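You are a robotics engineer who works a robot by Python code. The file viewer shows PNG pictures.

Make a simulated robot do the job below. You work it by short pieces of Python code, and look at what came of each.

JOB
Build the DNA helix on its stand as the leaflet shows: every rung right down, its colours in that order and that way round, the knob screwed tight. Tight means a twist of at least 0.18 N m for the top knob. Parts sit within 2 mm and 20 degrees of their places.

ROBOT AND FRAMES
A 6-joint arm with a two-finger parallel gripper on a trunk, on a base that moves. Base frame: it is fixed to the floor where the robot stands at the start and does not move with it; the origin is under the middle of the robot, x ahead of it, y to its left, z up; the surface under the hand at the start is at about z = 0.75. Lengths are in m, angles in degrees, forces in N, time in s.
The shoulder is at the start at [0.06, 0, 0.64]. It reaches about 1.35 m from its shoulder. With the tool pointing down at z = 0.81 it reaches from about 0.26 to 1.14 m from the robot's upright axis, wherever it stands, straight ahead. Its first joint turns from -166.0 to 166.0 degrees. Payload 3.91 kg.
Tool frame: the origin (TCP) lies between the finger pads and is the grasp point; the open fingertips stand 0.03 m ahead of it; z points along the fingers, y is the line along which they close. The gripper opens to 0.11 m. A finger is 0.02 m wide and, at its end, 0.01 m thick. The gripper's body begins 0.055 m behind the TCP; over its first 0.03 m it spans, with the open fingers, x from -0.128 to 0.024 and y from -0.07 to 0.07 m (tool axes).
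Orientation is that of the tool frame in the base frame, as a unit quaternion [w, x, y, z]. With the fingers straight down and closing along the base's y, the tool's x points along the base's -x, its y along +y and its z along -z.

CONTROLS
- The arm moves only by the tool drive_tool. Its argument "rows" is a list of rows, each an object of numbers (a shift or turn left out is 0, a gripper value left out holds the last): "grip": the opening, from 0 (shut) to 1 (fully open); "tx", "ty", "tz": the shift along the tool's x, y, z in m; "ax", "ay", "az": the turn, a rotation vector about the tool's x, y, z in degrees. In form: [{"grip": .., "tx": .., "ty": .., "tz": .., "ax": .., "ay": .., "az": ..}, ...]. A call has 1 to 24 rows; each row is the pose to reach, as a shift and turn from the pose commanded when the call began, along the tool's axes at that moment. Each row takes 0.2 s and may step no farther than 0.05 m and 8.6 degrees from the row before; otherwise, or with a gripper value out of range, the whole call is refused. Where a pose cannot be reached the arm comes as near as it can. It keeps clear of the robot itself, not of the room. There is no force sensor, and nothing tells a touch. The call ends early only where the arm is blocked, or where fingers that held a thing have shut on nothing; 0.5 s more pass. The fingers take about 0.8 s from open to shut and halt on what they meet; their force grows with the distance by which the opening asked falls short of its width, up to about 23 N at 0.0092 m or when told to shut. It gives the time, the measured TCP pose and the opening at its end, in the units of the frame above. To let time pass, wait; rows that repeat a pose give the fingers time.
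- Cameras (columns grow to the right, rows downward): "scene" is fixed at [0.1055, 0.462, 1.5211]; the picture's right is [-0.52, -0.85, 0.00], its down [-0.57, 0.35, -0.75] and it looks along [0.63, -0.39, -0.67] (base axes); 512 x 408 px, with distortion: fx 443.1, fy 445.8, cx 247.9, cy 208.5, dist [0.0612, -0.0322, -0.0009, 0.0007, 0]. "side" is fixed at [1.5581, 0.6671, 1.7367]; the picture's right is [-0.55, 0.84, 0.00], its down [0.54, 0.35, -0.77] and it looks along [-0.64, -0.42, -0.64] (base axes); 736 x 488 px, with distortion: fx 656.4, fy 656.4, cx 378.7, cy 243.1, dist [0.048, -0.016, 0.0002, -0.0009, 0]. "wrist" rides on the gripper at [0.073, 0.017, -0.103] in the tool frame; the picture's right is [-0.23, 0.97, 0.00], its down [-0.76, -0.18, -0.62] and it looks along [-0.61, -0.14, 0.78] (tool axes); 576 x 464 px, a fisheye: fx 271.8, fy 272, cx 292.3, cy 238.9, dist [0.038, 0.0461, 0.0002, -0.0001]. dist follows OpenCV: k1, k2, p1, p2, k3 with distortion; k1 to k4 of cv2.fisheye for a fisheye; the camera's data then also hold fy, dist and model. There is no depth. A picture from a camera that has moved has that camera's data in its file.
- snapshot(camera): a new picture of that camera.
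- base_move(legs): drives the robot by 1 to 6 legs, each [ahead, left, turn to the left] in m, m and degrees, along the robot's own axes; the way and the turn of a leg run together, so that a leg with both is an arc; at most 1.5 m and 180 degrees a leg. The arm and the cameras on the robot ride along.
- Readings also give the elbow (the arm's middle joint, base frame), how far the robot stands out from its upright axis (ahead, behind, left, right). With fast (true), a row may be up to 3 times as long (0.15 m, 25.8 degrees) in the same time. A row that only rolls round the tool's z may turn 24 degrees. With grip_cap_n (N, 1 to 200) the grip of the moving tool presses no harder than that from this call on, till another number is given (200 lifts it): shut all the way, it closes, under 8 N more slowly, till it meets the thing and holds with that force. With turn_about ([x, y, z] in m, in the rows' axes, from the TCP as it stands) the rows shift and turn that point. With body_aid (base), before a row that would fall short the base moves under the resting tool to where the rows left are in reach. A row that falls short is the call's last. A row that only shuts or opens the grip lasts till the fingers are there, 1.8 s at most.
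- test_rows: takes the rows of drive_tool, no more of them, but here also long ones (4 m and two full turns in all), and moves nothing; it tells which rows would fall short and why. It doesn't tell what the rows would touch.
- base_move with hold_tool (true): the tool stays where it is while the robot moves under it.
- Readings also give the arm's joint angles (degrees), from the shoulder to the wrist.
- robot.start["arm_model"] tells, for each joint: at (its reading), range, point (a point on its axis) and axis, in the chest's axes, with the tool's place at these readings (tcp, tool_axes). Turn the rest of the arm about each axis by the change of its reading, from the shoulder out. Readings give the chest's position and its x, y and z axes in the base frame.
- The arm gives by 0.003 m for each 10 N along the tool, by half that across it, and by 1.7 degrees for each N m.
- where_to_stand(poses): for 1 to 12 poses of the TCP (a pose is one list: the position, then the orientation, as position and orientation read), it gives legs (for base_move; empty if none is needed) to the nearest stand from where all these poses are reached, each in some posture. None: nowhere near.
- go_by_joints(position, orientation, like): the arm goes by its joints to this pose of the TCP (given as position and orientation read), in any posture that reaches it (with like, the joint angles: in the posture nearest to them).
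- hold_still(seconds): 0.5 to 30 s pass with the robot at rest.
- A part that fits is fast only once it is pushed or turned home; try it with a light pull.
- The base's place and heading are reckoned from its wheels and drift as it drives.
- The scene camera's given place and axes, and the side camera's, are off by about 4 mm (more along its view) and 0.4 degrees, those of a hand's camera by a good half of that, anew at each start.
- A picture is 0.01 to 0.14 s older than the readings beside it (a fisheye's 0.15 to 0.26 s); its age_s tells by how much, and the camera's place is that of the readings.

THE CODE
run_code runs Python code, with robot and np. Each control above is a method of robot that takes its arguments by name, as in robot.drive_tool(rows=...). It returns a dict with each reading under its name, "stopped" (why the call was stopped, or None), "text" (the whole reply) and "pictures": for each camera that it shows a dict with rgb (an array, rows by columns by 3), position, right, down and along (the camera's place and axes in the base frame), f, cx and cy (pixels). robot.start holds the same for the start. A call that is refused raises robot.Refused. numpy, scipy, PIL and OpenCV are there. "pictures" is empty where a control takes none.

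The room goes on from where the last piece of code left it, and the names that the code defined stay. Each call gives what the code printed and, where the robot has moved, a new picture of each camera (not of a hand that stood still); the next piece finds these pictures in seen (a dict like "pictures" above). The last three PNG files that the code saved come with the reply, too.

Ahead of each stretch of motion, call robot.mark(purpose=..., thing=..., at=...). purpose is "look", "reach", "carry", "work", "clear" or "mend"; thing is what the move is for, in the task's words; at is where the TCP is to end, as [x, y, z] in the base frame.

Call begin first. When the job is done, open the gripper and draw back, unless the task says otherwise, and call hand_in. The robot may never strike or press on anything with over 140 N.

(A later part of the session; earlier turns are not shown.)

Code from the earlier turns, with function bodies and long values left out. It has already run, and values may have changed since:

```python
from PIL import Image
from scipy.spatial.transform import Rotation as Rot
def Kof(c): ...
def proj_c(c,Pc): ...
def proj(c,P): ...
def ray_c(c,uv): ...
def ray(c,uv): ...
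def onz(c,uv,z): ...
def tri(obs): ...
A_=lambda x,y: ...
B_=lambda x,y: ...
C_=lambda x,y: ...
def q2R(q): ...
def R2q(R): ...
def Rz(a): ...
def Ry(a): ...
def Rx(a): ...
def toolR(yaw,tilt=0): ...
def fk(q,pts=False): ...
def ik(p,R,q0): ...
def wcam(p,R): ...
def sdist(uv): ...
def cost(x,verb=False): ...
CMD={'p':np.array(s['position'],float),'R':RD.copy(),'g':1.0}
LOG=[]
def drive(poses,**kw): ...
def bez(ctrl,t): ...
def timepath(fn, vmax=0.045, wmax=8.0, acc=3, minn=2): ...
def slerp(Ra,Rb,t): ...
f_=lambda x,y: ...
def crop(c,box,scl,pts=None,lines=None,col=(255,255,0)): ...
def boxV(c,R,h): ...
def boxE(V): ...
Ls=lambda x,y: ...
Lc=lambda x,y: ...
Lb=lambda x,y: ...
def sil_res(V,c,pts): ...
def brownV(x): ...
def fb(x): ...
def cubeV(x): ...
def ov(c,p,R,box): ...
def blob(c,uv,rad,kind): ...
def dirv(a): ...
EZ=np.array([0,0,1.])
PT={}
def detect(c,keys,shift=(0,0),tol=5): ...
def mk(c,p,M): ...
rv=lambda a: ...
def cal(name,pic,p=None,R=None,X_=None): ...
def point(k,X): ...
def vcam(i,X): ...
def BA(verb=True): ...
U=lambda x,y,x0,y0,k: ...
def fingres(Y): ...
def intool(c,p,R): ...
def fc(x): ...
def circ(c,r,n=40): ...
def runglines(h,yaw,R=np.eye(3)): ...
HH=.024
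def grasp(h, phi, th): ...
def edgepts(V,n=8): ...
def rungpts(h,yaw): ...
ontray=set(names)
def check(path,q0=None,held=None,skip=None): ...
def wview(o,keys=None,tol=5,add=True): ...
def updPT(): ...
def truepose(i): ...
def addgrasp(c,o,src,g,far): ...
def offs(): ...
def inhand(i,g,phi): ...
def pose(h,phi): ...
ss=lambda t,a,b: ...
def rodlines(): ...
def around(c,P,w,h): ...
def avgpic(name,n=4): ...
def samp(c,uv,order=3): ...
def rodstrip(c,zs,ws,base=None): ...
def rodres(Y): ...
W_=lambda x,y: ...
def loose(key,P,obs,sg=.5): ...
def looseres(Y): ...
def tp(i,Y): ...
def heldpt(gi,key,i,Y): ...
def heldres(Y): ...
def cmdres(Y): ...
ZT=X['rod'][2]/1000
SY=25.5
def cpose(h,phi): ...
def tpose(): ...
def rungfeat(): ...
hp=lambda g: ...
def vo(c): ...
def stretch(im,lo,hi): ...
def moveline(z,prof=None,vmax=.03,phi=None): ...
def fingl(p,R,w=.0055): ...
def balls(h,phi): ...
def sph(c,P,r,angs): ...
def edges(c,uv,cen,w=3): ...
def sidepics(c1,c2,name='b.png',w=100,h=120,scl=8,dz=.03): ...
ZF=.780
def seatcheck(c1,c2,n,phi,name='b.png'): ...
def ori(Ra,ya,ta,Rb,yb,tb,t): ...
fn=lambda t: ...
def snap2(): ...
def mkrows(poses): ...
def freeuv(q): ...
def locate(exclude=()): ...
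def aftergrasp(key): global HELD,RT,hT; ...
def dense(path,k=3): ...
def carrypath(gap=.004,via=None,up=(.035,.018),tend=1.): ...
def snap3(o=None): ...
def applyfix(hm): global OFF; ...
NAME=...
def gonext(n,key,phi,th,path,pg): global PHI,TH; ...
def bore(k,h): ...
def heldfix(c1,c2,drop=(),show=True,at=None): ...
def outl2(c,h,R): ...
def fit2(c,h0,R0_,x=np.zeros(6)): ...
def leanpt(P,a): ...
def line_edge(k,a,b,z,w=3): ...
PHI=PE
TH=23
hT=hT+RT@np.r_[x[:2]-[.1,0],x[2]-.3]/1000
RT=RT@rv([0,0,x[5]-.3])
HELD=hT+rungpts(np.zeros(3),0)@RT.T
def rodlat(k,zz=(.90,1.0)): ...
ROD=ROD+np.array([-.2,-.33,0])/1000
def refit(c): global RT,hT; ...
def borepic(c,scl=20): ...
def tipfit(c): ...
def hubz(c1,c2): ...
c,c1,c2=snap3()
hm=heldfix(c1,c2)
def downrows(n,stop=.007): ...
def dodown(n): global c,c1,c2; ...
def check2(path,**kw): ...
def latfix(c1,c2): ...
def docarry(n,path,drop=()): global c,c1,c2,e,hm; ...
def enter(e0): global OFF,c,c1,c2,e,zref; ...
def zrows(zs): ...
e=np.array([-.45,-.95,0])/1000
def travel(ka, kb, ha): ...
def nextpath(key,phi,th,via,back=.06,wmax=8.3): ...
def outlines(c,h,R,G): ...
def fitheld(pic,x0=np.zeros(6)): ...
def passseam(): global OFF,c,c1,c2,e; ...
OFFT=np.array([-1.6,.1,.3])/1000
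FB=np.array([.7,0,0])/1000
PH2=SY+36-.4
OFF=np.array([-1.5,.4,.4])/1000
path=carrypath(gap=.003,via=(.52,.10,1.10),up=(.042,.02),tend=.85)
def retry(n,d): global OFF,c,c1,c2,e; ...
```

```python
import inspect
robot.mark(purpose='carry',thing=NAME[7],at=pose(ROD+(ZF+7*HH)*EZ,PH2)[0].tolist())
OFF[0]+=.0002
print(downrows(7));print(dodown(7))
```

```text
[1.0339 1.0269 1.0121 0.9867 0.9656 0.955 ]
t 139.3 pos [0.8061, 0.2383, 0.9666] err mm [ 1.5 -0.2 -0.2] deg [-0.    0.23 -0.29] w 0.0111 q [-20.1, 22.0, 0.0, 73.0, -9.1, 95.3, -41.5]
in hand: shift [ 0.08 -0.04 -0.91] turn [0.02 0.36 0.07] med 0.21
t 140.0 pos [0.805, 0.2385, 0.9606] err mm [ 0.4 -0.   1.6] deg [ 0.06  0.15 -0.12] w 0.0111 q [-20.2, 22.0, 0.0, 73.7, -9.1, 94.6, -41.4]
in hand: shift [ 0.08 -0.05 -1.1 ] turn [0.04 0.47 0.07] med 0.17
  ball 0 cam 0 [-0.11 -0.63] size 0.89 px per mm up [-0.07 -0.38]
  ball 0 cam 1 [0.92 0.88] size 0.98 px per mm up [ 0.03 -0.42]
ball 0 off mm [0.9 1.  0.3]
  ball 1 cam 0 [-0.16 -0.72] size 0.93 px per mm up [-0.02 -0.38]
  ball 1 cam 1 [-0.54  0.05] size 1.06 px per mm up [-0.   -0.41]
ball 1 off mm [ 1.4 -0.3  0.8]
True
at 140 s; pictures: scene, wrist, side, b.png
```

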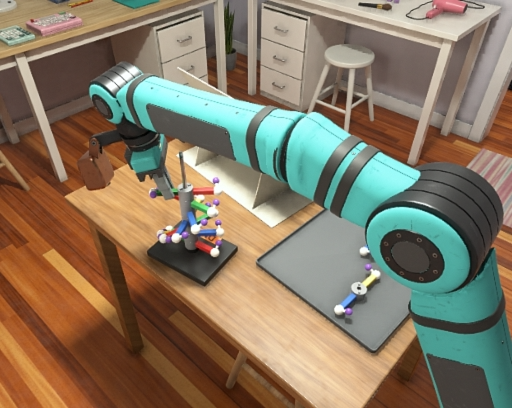

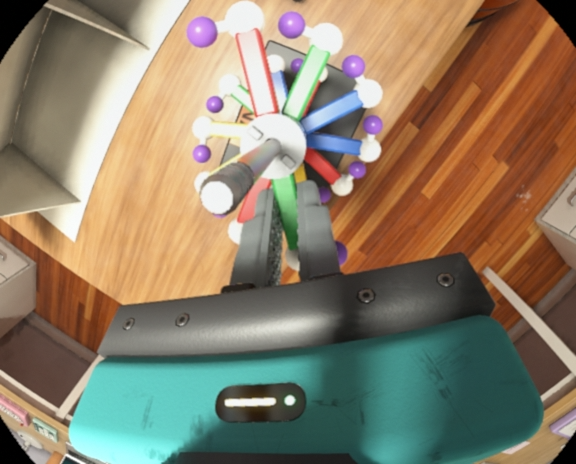

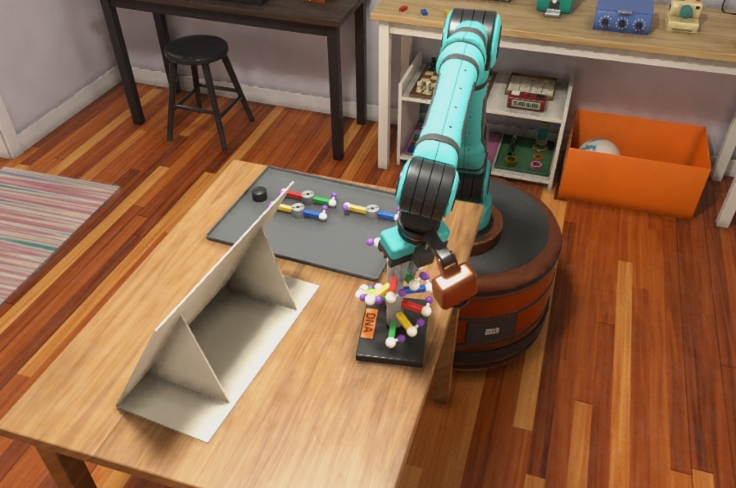

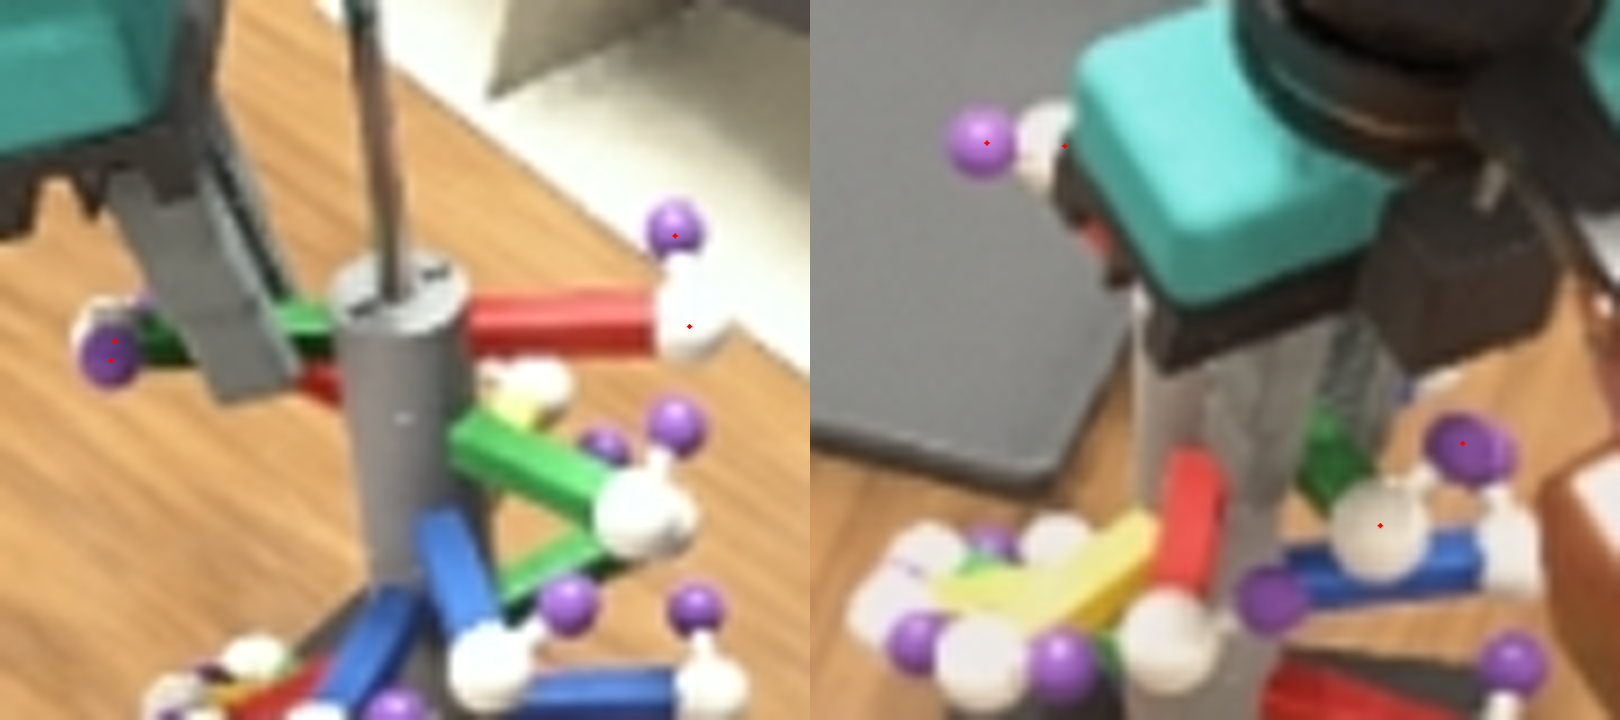

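```python
print(ontray,PT['L1h'],PT['R2h'],PT['R1h'],OFFT)
path,pg=nextpath('L1',103.2,14,[(.80,.42,1.12),(.55,.25,1.05)],back=.07);check2(path,skip='L1')
for p in path:print(p[0])
```

```text
{'L1', 'R2', 'R1'} [ 0.4924 -0.0432  0.7772] [ 0.5882 -0.1975  0.7772] [ 0.5316 -0.2108  0.7772] [-0.0016  0.0001  0.0003]
n 66 close: {('hand', 'rod'): (0.03, 0), ('tip', 'rod'): (0.023, 0), ('tip', 'helix'): (-0.011, 2)} qmin [-27. -14.   0.  63. -16.  58. -90.] qmax [ -6.  24.   0. 133.  -9. 104. -42.] dq 3.0
22 rows; every row is in reach
[0.8046 0.2385 0.96  ]
[0.8057 0.2406 0.9744]
[0.8076 0.2463 1.003 ]
[0.801  0.2712 1.0378]
[0.7715 0.2931 1.0593]
[0.7285 0.2903 1.061 ]
[0.6896 0.2725 1.0521]
[0.6554 0.2484 1.0387]
[0.625  0.2211 1.0228]
[0.5976 0.1918 1.005 ]
[0.5729 0.1612 0.9854]
[0.5507 0.1299 0.9642]
[0.531  0.0982 0.9411]
[0.5139 0.0668 0.9156]
[0.4996 0.0367 0.8871]
[0.4891 0.0103 0.8538]
[ 0.4852 -0.0016  0.8274]
[ 0.4847 -0.0036  0.813 ]
[ 0.4847 -0.0036  0.8   ]
[ 0.4847 -0.0036  0.791 ]
[ 0.4847 -0.0036  0.788 ]
[ 0.4847 -0.0036  0.788 ]
at 140 s; pictures: scene, wrist, side
```

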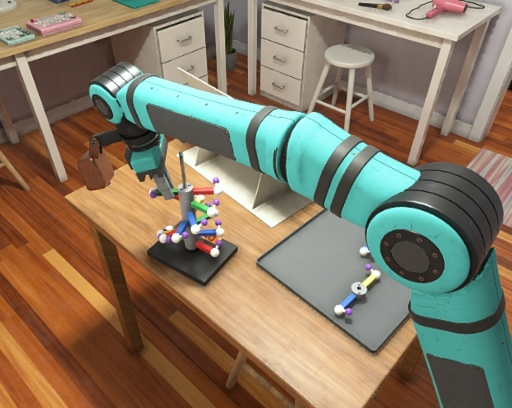

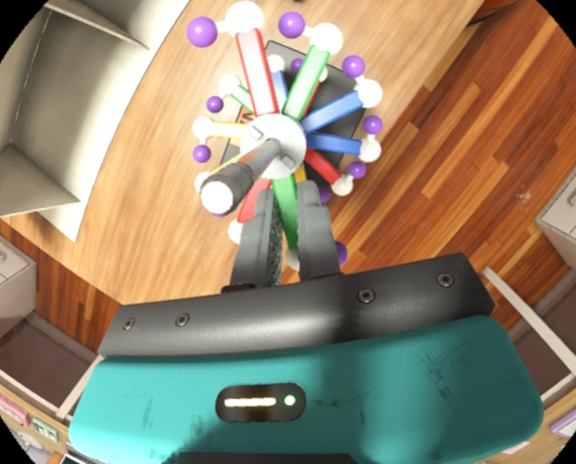

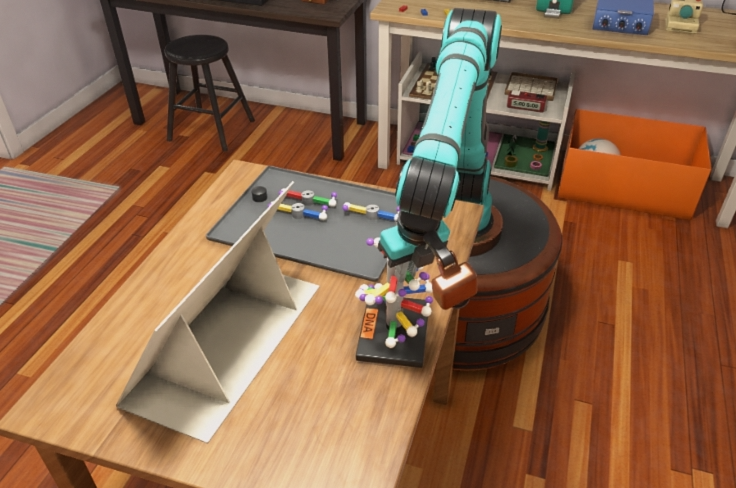

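```python
print(NAME)
gonext(8,'L1',103.2,14,path,pg)
```

```text
{1: 'rung 1 (green-red)', 2: 'rung 2 (yellow-blue)', 3: 'rung 3 (red-green)', 4: 'rung 4 (blue-yellow)', 5: 'rung 5 (blue-yellow)', 6: 'rung 6 (green-red)', 7: 'rung 7 (red-green)', 8: 'rung 8 (yellow-blue)', 9: 'rung 9 (yellow-blue)', 10: 'rung 10 (green-red)'}
t 140.8 pos [0.8047, 0.2389, 0.9603] err mm [0.1 0.4 0.3] deg [ 0.    0.25 -0.13] w 0.0311 q [-20.2, 22.0, 0.0, 73.7, -9.2, 94.7, -41.4]
t 146.6 pos [0.4859, -0.0024, 0.7892] err mm [1.2 1.2 1.2] deg [-0.13 -0.13 -0.09] w 0.0111 q [-6.3, -12.1, 0.0, 132.9, -16.6, 58.5, -88.2]
  ball 0 cam 0 [-0.06 -0.56] size 0.96 px per mm up [-0.07 -0.38]
  ball 0 cam 1 [0.72 0.86] size 1.05 px per mm up [ 0.03 -0.42]
ball 0 off mm [0.9 0.8 0.1]
  ball 1 cam 0 [-0.13 -0.67] size 0.93 px per mm up [-0.02 -0.38]
  ball 1 cam 1 [-0.58  0.09] size 1.07 px per mm up [-0.   -0.41]
ball 1 off mm [ 1.4 -0.4  0.6]
Traceback (most recent call last):
  File "code39", line 7, in aftergrasp
    ontray.discard(key);c,pt,Rt=locate()
                                ~~~~~~^^
  File "code38", line 12, in locate
    r=least_squares(lambda d:np.r_[(proj(cal('wrist',pic,p+d[:3]/1000,rv(d[3:])@R),P)-uv).ravel()/.3,d/[2,2,2,.2,.2,.2]],d,loss='soft_l1');d=r.x
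  File "code38", line 12, in <lambda>
    r=least_squares(lambda d:np.r_[(proj(cal('wrist',pic,p+d[:3]/1000,rv(d[3:])@R),P)-uv).ravel()/.3,d/[2,2,2,.2,.2,.2]],d,loss='soft_l1');d=r.x
                                    ~~~~^^^^^^^^^^^^^^^^^^^^^^^^^^^^^^^^^^^^^^^^^^^^^
  File "code2", line 20, in proj
    return proj_c(c,(np.atleast_2d(P)-c['position'])@camR(c))
                     ~~~~~~~~~~~~~~~~^~~~~~~~~~~~~~
ValueError: operands could not be broadcast together with shapes (1,0) (3,)
at 147 s; pictures: scene, wrist, side, b.png
```

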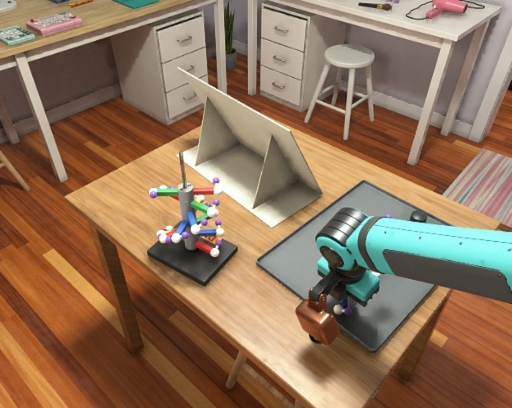

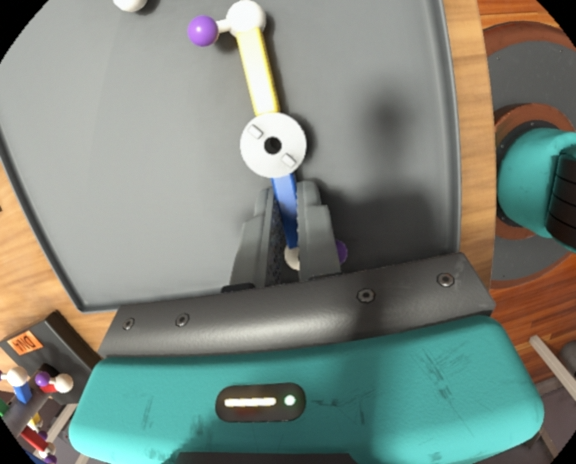

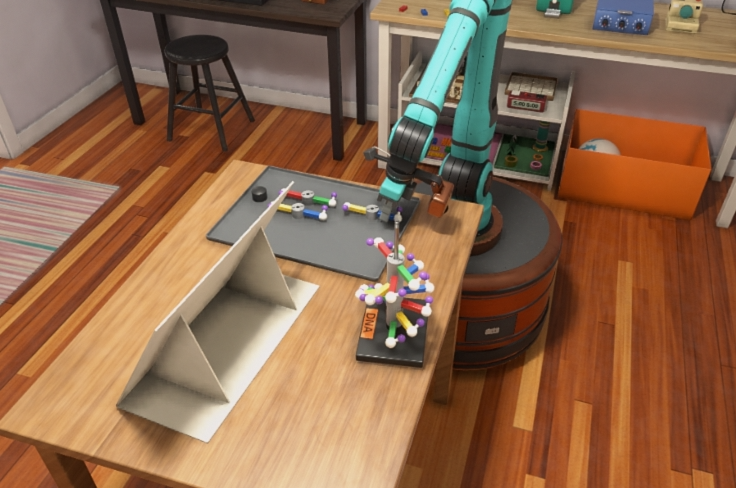

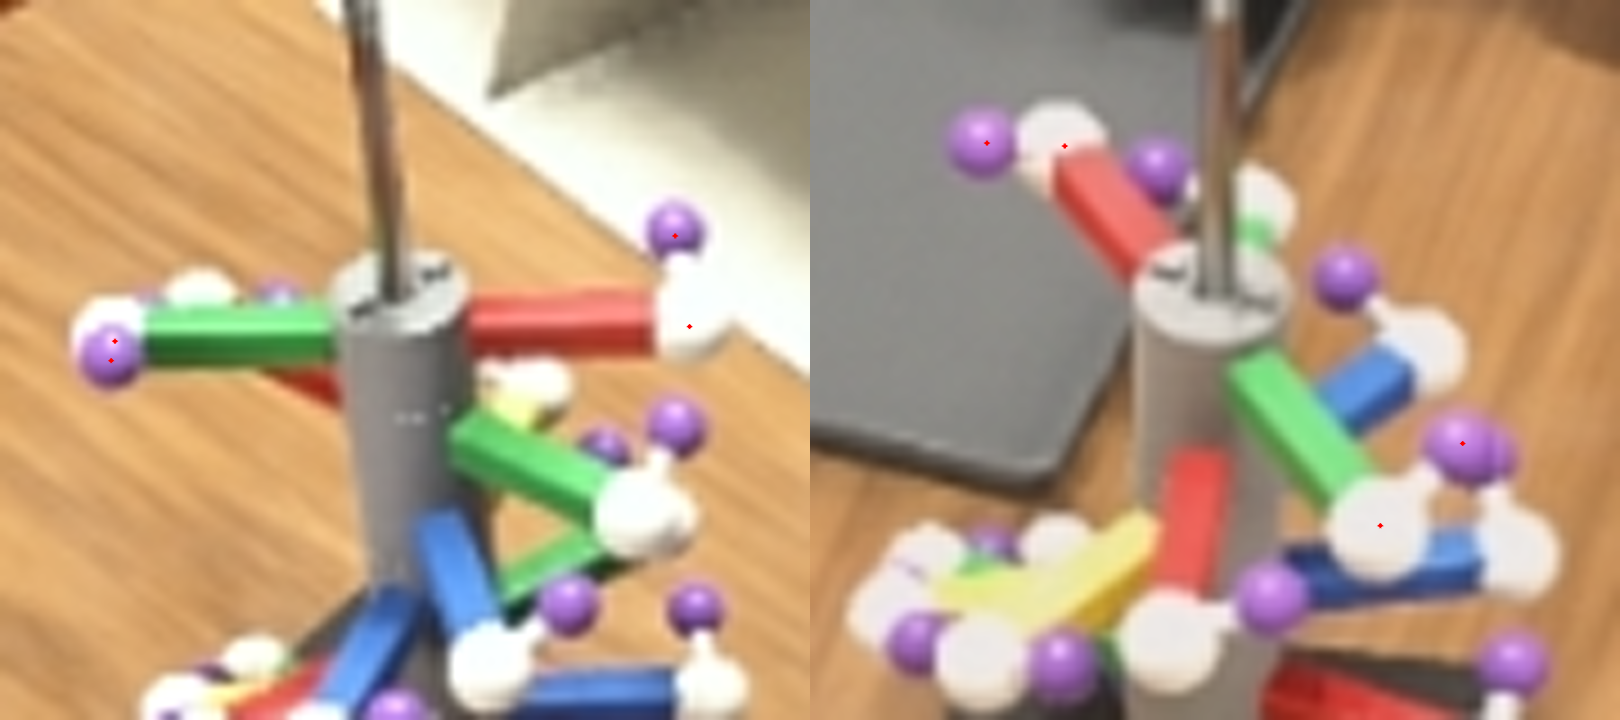

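```python
hT7,RT7=hT.copy(),RT.copy()
def aftergrasp(key):
    global hT,RT,HELD
    ontray.discard(key)
    pt,Rt=CMD['p']+OFFT,CMD['R'];c=cal('wrist',robot.snapshot(camera='wrist')['pictures']['wrist'],pt,Rt)
    hT=Rt.T@(PT[key+'h']-pt);RT=Rt.T@Rz(PHI)
    x=fitheld(c);hT=hT+RT@np.r_[x[:2]-[.14,0],0]/1000;RT=RT@rv([0,0,x[5]])
    print('hub in tool, from nominal mm',(toolR(0,TH)@hT+grasp(np.zeros(3),0,TH)[0])*1000,Rot.from_matrix(toolR(0,TH)@RT).as_rotvec(degrees=True))
    HELD=hT+rungpts(np.zeros(3),0)@RT.T
print(PHI,TH);aftergrasp('L1');print(hT,hT7)
PH2=SY+72-.6;OFF=np.array([-1.6,.5,.2])/1000
path=carrypath(gap=.004,via=(.55,.08,1.10),up=(.042,.02),tend=.85);check2(path,held=HELD)
for p in path:print(p[0])
```

```text
103.2 14
in hand: shift [ 0.37  0.28 -0.72] turn [-0.02  0.2  -0.64] med 0.14
hub in tool, from nominal mm [0.2284 0.2801 0.    ] [-0.     -0.     -0.6356]
[0.0366 0.0003 0.0206] [0.0362 0.0001 0.0199]
n 51 close: {('tip', 'rod'): (0.028, 49), ('held', 'rod'): (0.015, 50), ('held', 'tray'): (0.022, 0)} qmin [-22. -14.   0.  67. -16.  59. -90.] qmax [ -6.  18.   0. 133. -14.  98. -77.] dq 2.0
17 rows; every row is in reach
[ 0.4848 -0.0034  0.7987]
[ 0.4858 -0.0015  0.8202]
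[0.4893 0.0044 0.8517]
[0.4979 0.0168 0.8919]
[0.5111 0.0333 0.9294]
[0.5286 0.0528 0.9635]
[0.55   0.0743 0.9939]
[0.5748 0.0972 1.0206]
[0.6025 0.1208 1.0435]
[0.6327 0.1448 1.0625]
[0.665  0.1689 1.0776]
[0.6992 0.1927 1.0885]
[0.7349 0.2159 1.0941]
[0.7624 0.2326 1.0928]
[0.779  0.2422 1.084 ]
[0.7807 0.2431 1.0764]
[0.7813 0.2434 1.0738]
at 147 s; pictures: scene, wrist, side
```

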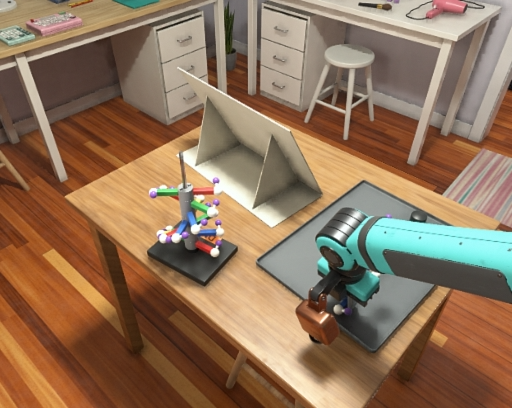

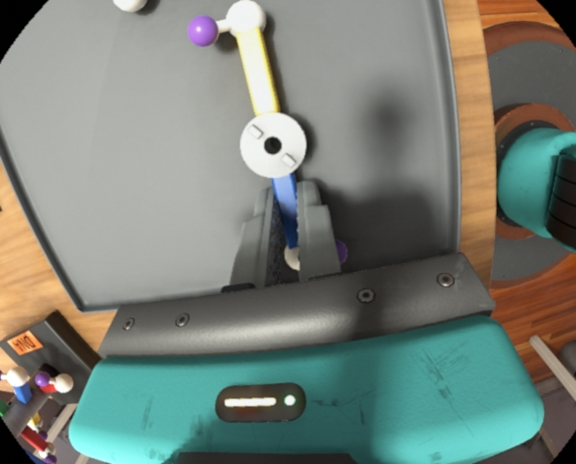

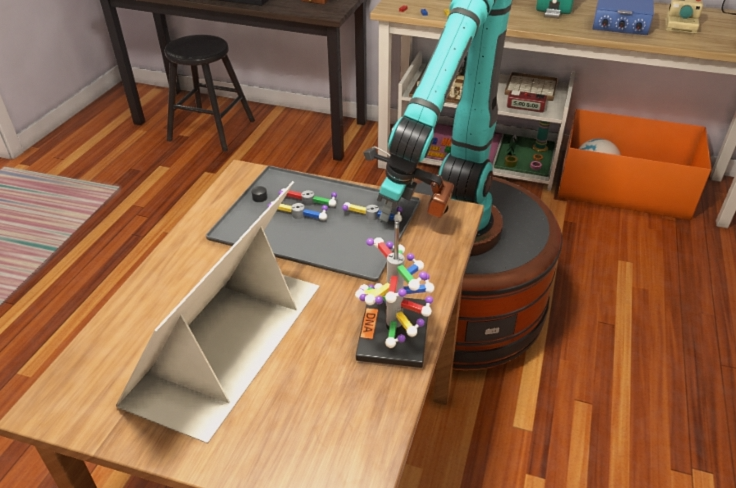

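```python
docarry(8,path)
```

```text
t 151.0 pos [0.7817, 0.2437, 1.0745] err mm [0.4 0.3 0.7] deg [ 0.02 -0.13 -0.23] w 0.0111 q [-22.3, 17.7, 0.0, 68.1, -13.8, 97.2, -76.6]
in hand: shift [ 0.13 -0.28 -1.08] turn [-0.05  0.2  -0.04] med 0.15
0h [0.13 0.14]; 0p0 [ 0.19 -0.39]; 0p1 [-0.24 -0.7 ]; 1h [-0.58  1.1 ]; 1p0 x; 1p1 [-0.88  1.11];  
 offset [ 1.6  -0.52 -1.36] max res 0.43 hub - rod, bias taken off [   1.18   -0.46 1061.57]
sideways offsets [ 0.05 -1.03] -> hub - rod [ 0.2734 -0.2172]
at 151 s; pictures: scene, wrist, side, a.png, c.png
```

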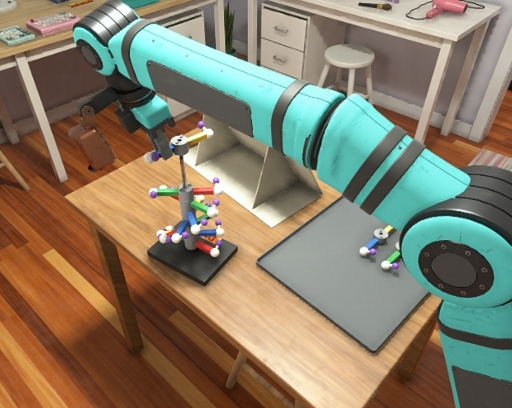

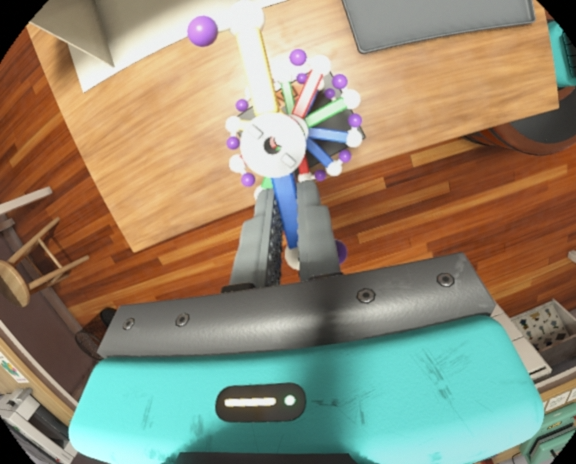

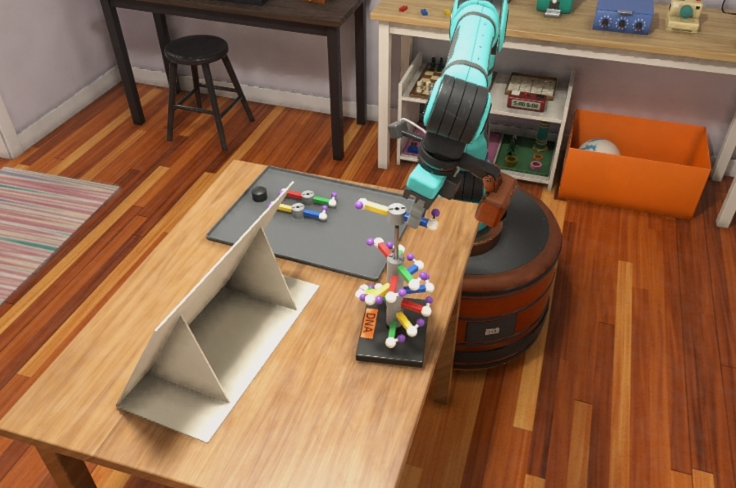

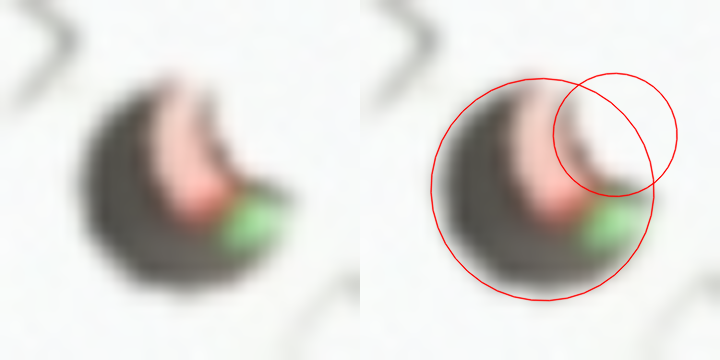

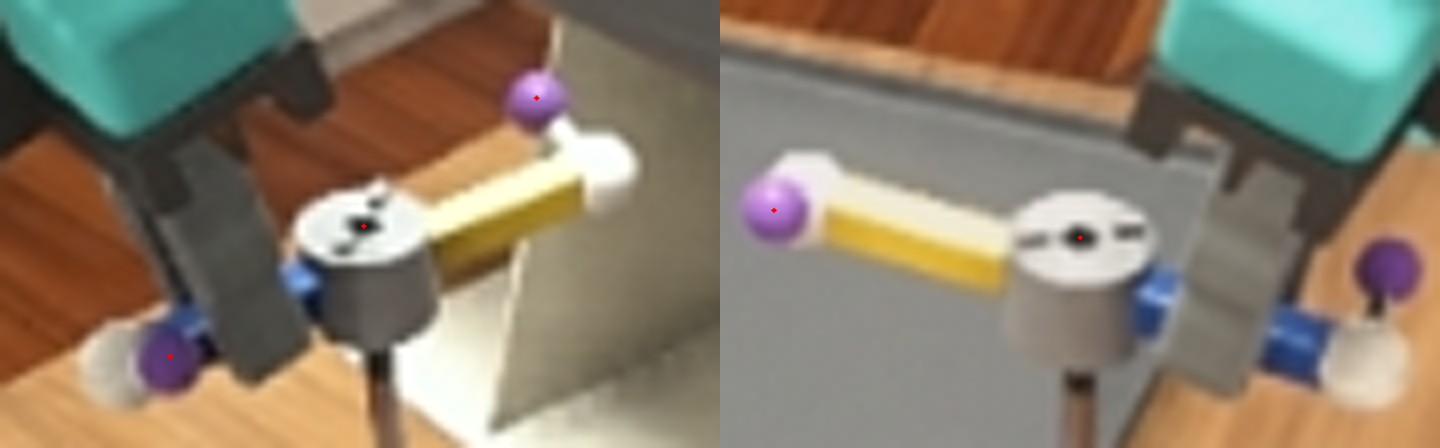

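```python
enter([.45,-.25])
```

```text
t 152.2 pos [0.7814, 0.2445, 1.058] err mm [0.8 0.9 0.7] deg [ 0.02 -0.13 -0.27] w 0.0111 q [-22.4, 17.4, 0.0, 70.2, -13.8, 95.5, -76.1]
in hand: shift [ 0.13 -0.02 -1.17] turn [-0.04  0.33  0.04] med 0.15
sideways offsets [-0.61 -0.27] -> hub - rod [0.0938 0.5552]
tip fit: n 25 r 3.07 res 0.1 tip in rung (out,side) [-0.02 -0.09] hub - rod [-0.09  0.01]
at 153 s; pictures: scene, wrist, side, a.png
```

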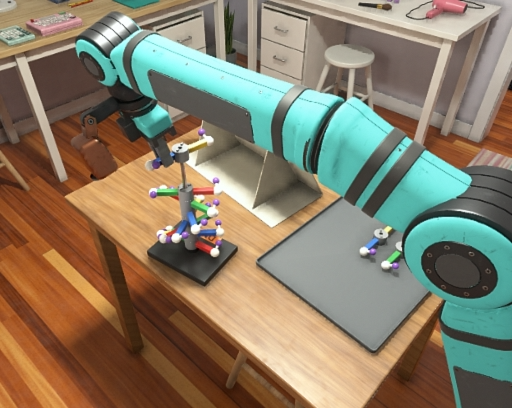

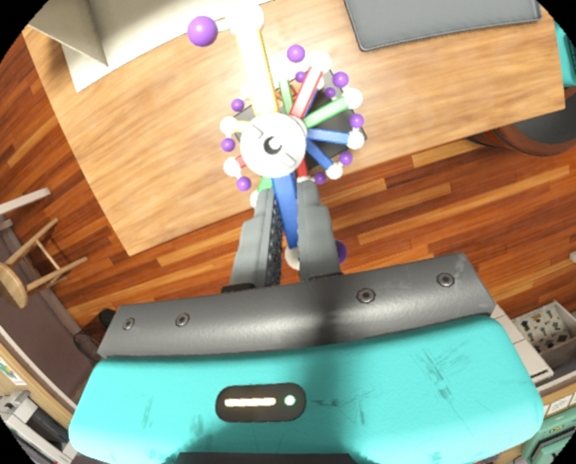

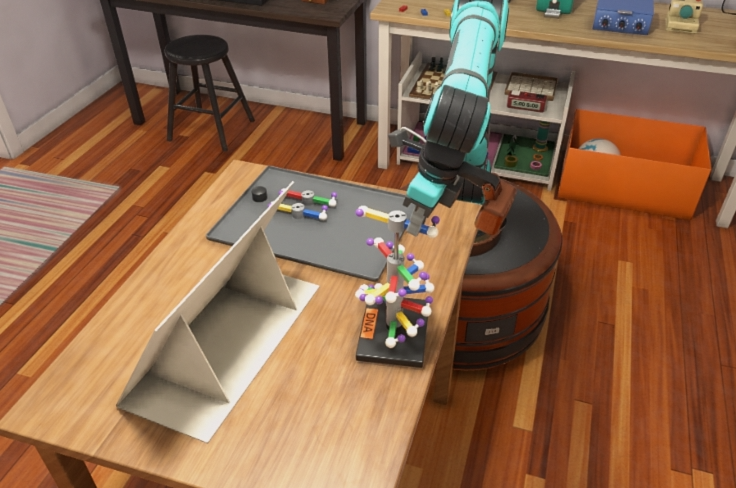

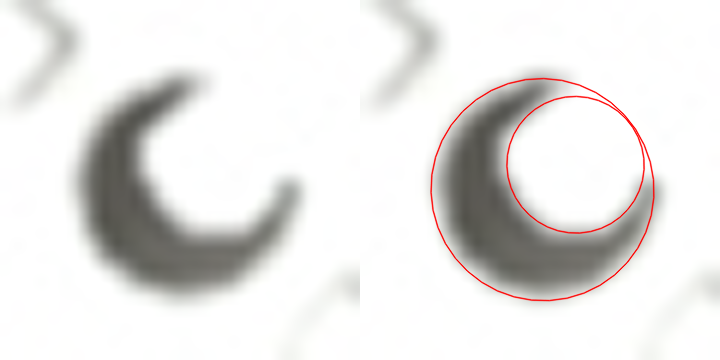

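```python
e[1]+=.0001
if passseam(): print(dodown(8))
```

```text
t 154.0 pos [0.7811, 0.2436, 1.0475] err mm [ 0.5  0.1 -0.8] deg [ 0.02 -0.13 -0.27] w 0.0111 q [-22.4, 17.2, 0.0, 71.4, -13.7, 94.5, -75.9]
in hand: shift [ 0.13 -0.02 -0.98] turn [-0.01  0.27  0.1 ] med 0.16
tip fit: n 36 r 3.26 res 0.09 tip in rung (out,side) [ 0.29 -0.43] hub - rod [-0.39 -0.34]
sank of 9 mm: pictures [9.8 8.6] joints 8.8 deflection deg 0.0 OFF [-1.2275  0.3405  0.2   ]
t 155.8 pos [0.7808, 0.2435, 0.992] err mm [0.2 0.  2.1] deg [ 0.09 -0.04 -0.28] w 0.0111 q [-22.3, 17.0, 0.0, 77.8, -13.6, 88.5, -74.4]
in hand: shift [ 0.13 -0.05 -0.9 ] turn [-0.05  0.42  0.1 ] med 0.16
t 156.6 pos [0.7805, 0.2439, 0.9845] err mm [-0.1  0.4  2.4] deg [-0.14 -0.14 -0.27] w 0.0111 q [-22.4, 17.0, 0.0, 78.4, -13.8, 87.9, -74.2]
in hand: shift [ 0.16  0.01 -1.27] turn [0.01 0.83 0.13] med 0.15
  ball 0 cam 0 [ 0.12 -0.94] size 0.95 px per mm up [-0.07 -0.4 ]
  ball 0 cam 1 [-0.18  0.31] size 0.78 px per mm up [ 0.03 -0.42]
ball 0 off mm [ 1.3 -0.3  0.6]
  ball 1 cam 0 [-0.12 -1.01] size 0.98 px per mm up [-0.03 -0.39]
  ball 1 cam 1 [-0.81  0.02] size 1.0 px per mm up [-0.01 -0.42]
ball 1 off mm [ 1.9 -0.6  1.1]
True
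at 157 s; pictures: scene, wrist, side, c.png, b.png
```

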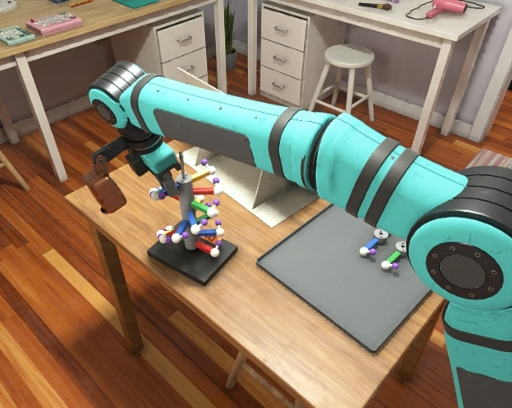

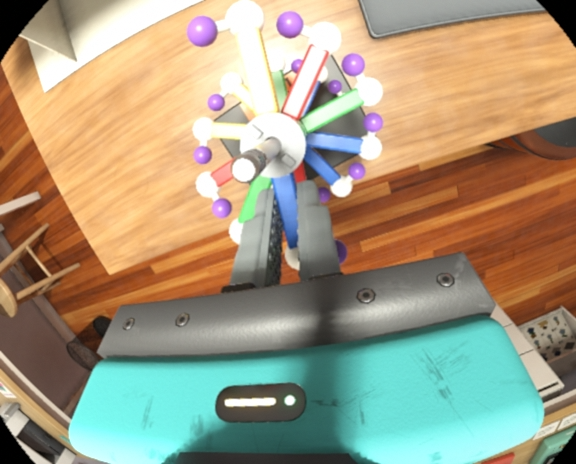

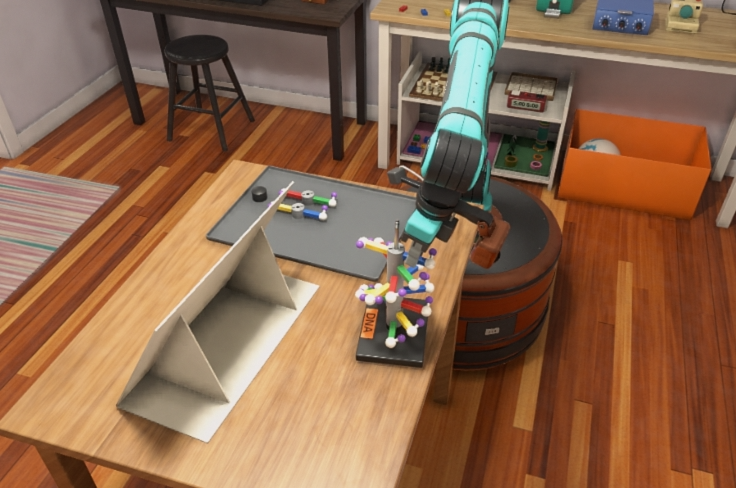

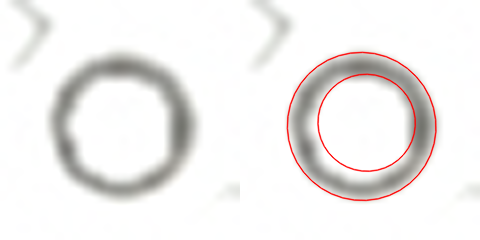

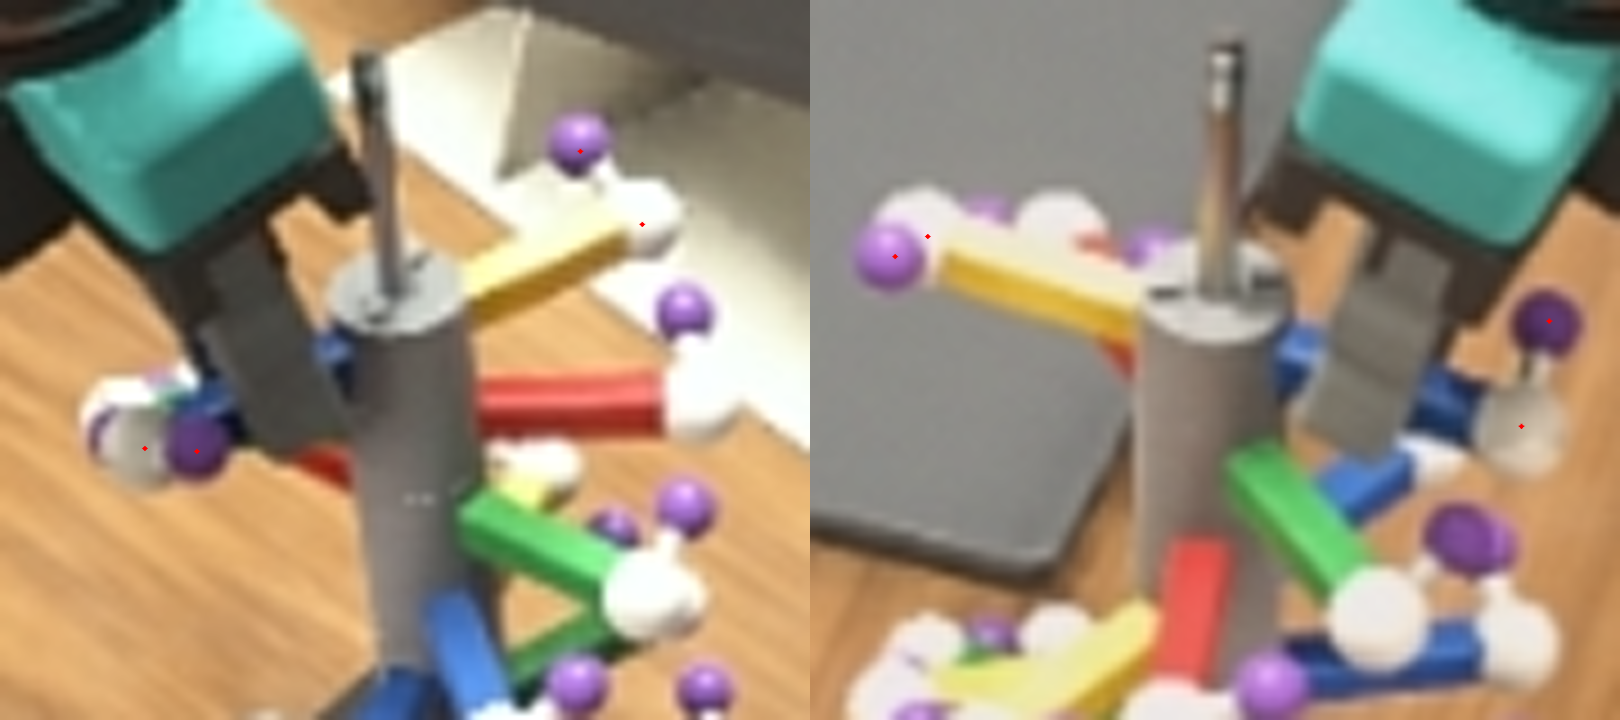

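```python
path,pg=nextpath('R2',103.2,14,[(.72,.30,1.12),(.58,.12,1.03)],back=.06);check2(path,skip='R2')
for p in path:print(p[0])
print(LOG[-1][1]['joint angles'])
```

```text
n 66 close: {('hand', 'rod'): (0.031, 0), ('tip', 'rod'): (0.023, 0), ('tip', 'tray'): (0.042, 57), ('tip', 'helix'): (-0.01, 2)} qmin [ -24.   -6.    0.   72.  -16.   54. -108.] qmax [ 12.  18.   0. 123. -14.  95. -74.] dq 2.0
22 rows; every row is in reach
[0.7806 0.2435 0.9831]
[0.7803 0.2458 0.9971]
[0.7789 0.2507 1.0251]
[0.7571 0.2542 1.0596]
[0.722  0.233  1.0668]
[0.6939 0.2019 1.0594]
[0.6713 0.1679 1.047 ]
[0.6524 0.1328 1.032 ]
[0.6365 0.0969 1.0152]
[0.6228 0.0608 0.9971]
[0.6113 0.0246 0.9777]
[ 0.6017 -0.0115  0.957 ]
[ 0.5938 -0.0471  0.9348]
[ 0.5877 -0.0817  0.9107]
[ 0.5834 -0.1146  0.8838]
[ 0.581  -0.1431  0.8523]
[ 0.5805 -0.1558  0.827 ]
[ 0.5805 -0.1579  0.813 ]
[ 0.5805 -0.1579  0.8   ]
[ 0.5805 -0.1579  0.791 ]
[ 0.5805 -0.1579  0.788 ]
[ 0.5805 -0.1579  0.788 ]
[-22.4, 17.0, 0.0, 78.4, -13.8, 87.9, -74.2]
at 157 s; pictures: scene, wrist, side
```

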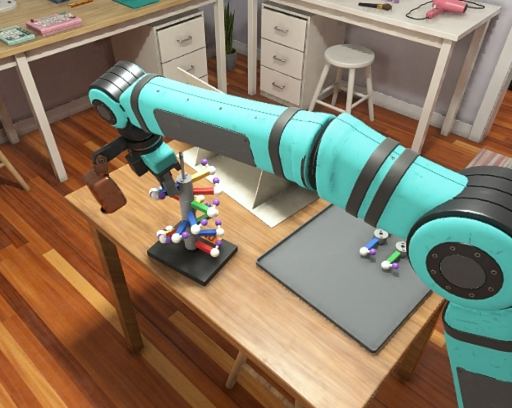

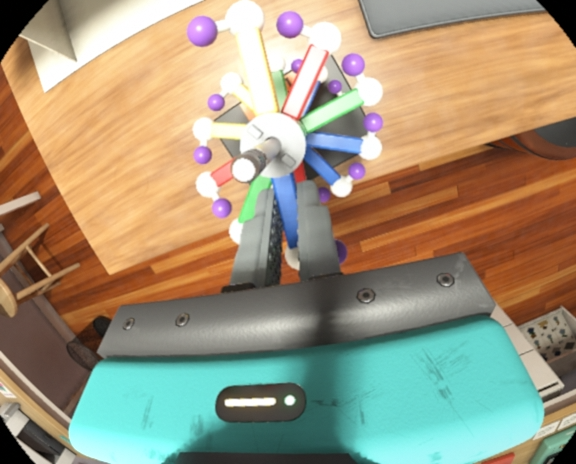

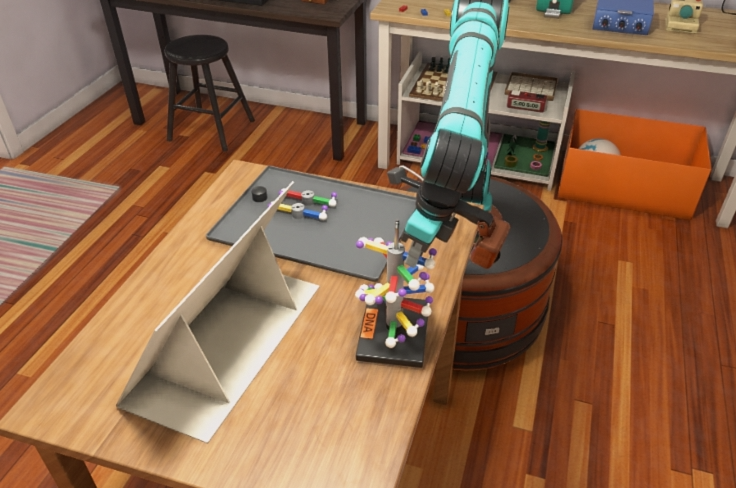

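```python
path[0]=(path[0][0]+.0005*EZ,path[0][1],path[0][2])
gonext(9,'R2',103.2,14,path,pg)
try: KW1=locate()
except Exception as ex: print(ex)
```

```text
t 157.5 pos [0.7807, 0.2451, 0.9834] err mm [ 0.1  1.6 -0.2] deg [-0.33  0.02 -0.2 ] w 0.031 q [-22.4, 17.1, 0.0, 78.5, -13.9, 87.9, -74.2]
t 163.0 pos [0.5816, -0.1566, 0.7886] err mm [1.1 1.3 0.6] deg [ 0.09  0.13 -0.21] w 0.011 q [12.1, -1.8, 0.0, 123.1, -15.7, 53.8, -106.4]
  ball 0 cam 0 [ 0.23 -0.87] size 1.03 px per mm up [-0.07 -0.4 ]
  ball 0 cam 1 [-0.33  0.29] size 0.91 px per mm up [ 0.03 -0.42]
ball 0 off mm [ 1.3 -0.6  0.5]
  ball 1 cam 0 [-0.11 -0.76] size 0.99 px per mm up [-0.03 -0.39]
  ball 1 cam 1 [-0.8   0.35] size 1.02 px per mm up [-0.01 -0.42]
ball 1 off mm [ 1.9 -0.6  0.4]
in hand: shift [ 1.08  0.13 -0.45] turn [-0.17  0.17 -0.36] med 0.17
hub in tool, from nominal mm [0.9369 0.1283 0.    ] [-0.     -0.     -0.3554]
2 features; true-cmd [-1.29 -0.58  0.77] [0.01 0.01 0.03] rms px 0.02
at 163 s; pictures: scene, wrist, side, b.png
```

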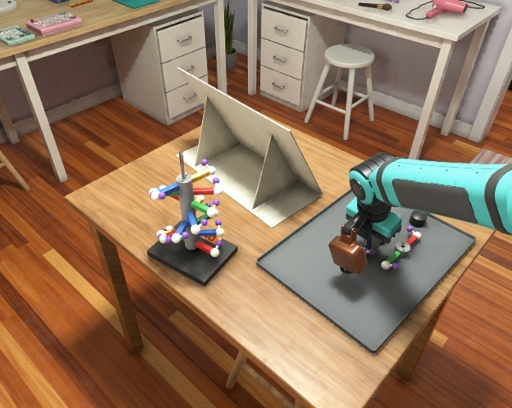

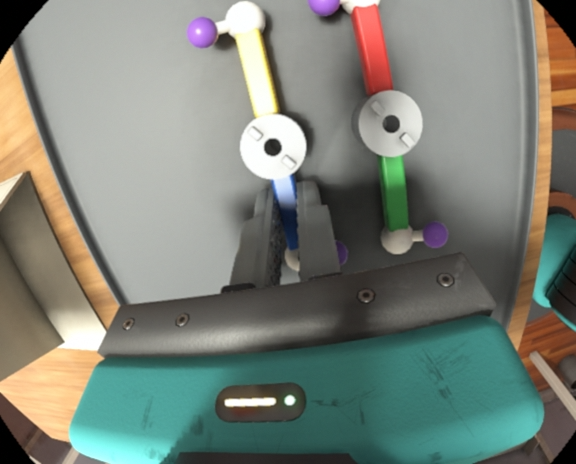

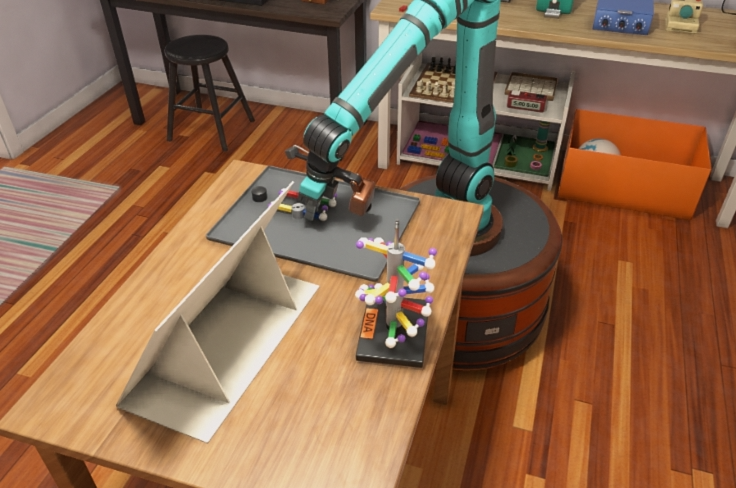

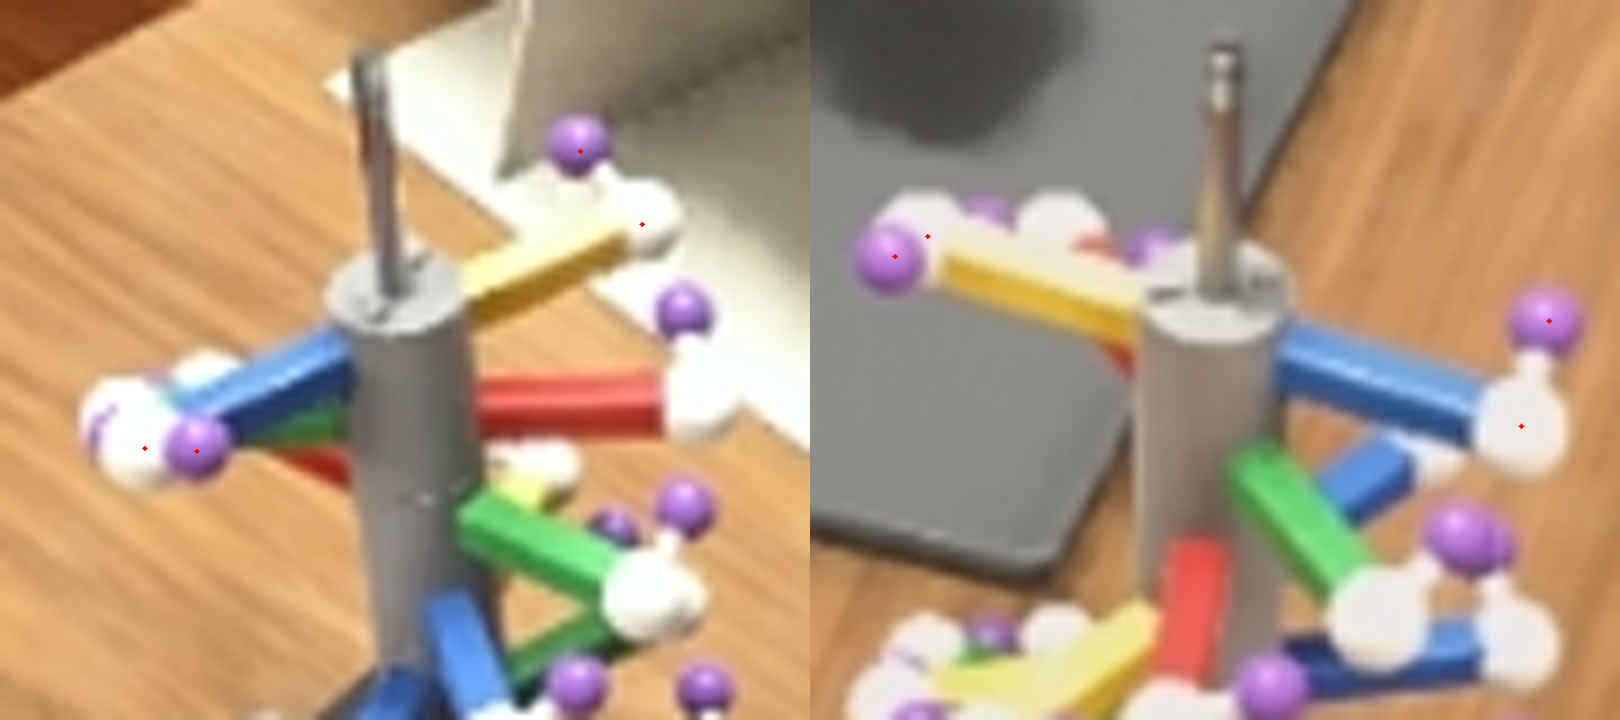

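```python
KP=[snap2() for i in range(4)]
K0=np.array([.588,-.321,.765])
kk=[dict(KP[0][j],rgb=np.mean([k[j]['rgb'].astype(float) for k in KP],0).astype(np.uint8)) for j in(0,1)]
Image.fromarray(np.hstack([crop(k,around(k,K0,40,36),18) for k in kk])).save('a.png')
PH2=SY+108-.4;OFF=np.array([-1.3,0.0,.2])/1000
path=carrypath(gap=.004,via=(.58,.02,1.12),up=(.044,.02),tend=.85);check2(path,held=HELD)
for p in path:print(p[0])
```

```text
n 54 close: {('tip', 'rod'): (0.027, 53), ('tip', 'tray'): (0.042, 0), ('held', 'rod'): (0.015, 52), ('held', 'tray'): (0.028, 0)} qmin [ -22.   -7.    0.   75.  -16.   54. -112.] qmax [  12.   12.    0.  123.  -13.   88. -104.] dq 2.0
18 rows; every row is in reach
[ 0.5805 -0.1575  0.7986]
[ 0.5805 -0.1543  0.8197]
[ 0.5809 -0.145   0.8503]
[ 0.5829 -0.1263  0.8885]
[ 0.5866 -0.1026  0.9237]
[ 0.5923 -0.0753  0.9559]
[ 0.6003 -0.0453  0.9851]
[ 0.6106 -0.0134  1.0114]
[0.6233 0.02   1.0347]
[0.6384 0.0544 1.0548]
[0.656  0.0894 1.0717]
[0.6761 0.1245 1.085 ]
[0.6987 0.1594 1.0941]
[0.7239 0.1936 1.0977]
[0.7444 0.2178 1.0942]
[0.757 0.231 1.084]
[0.7583 0.2323 1.0764]
[0.7588 0.2327 1.0738]
at 163 s; pictures: scene, wrist, side, a.png
```

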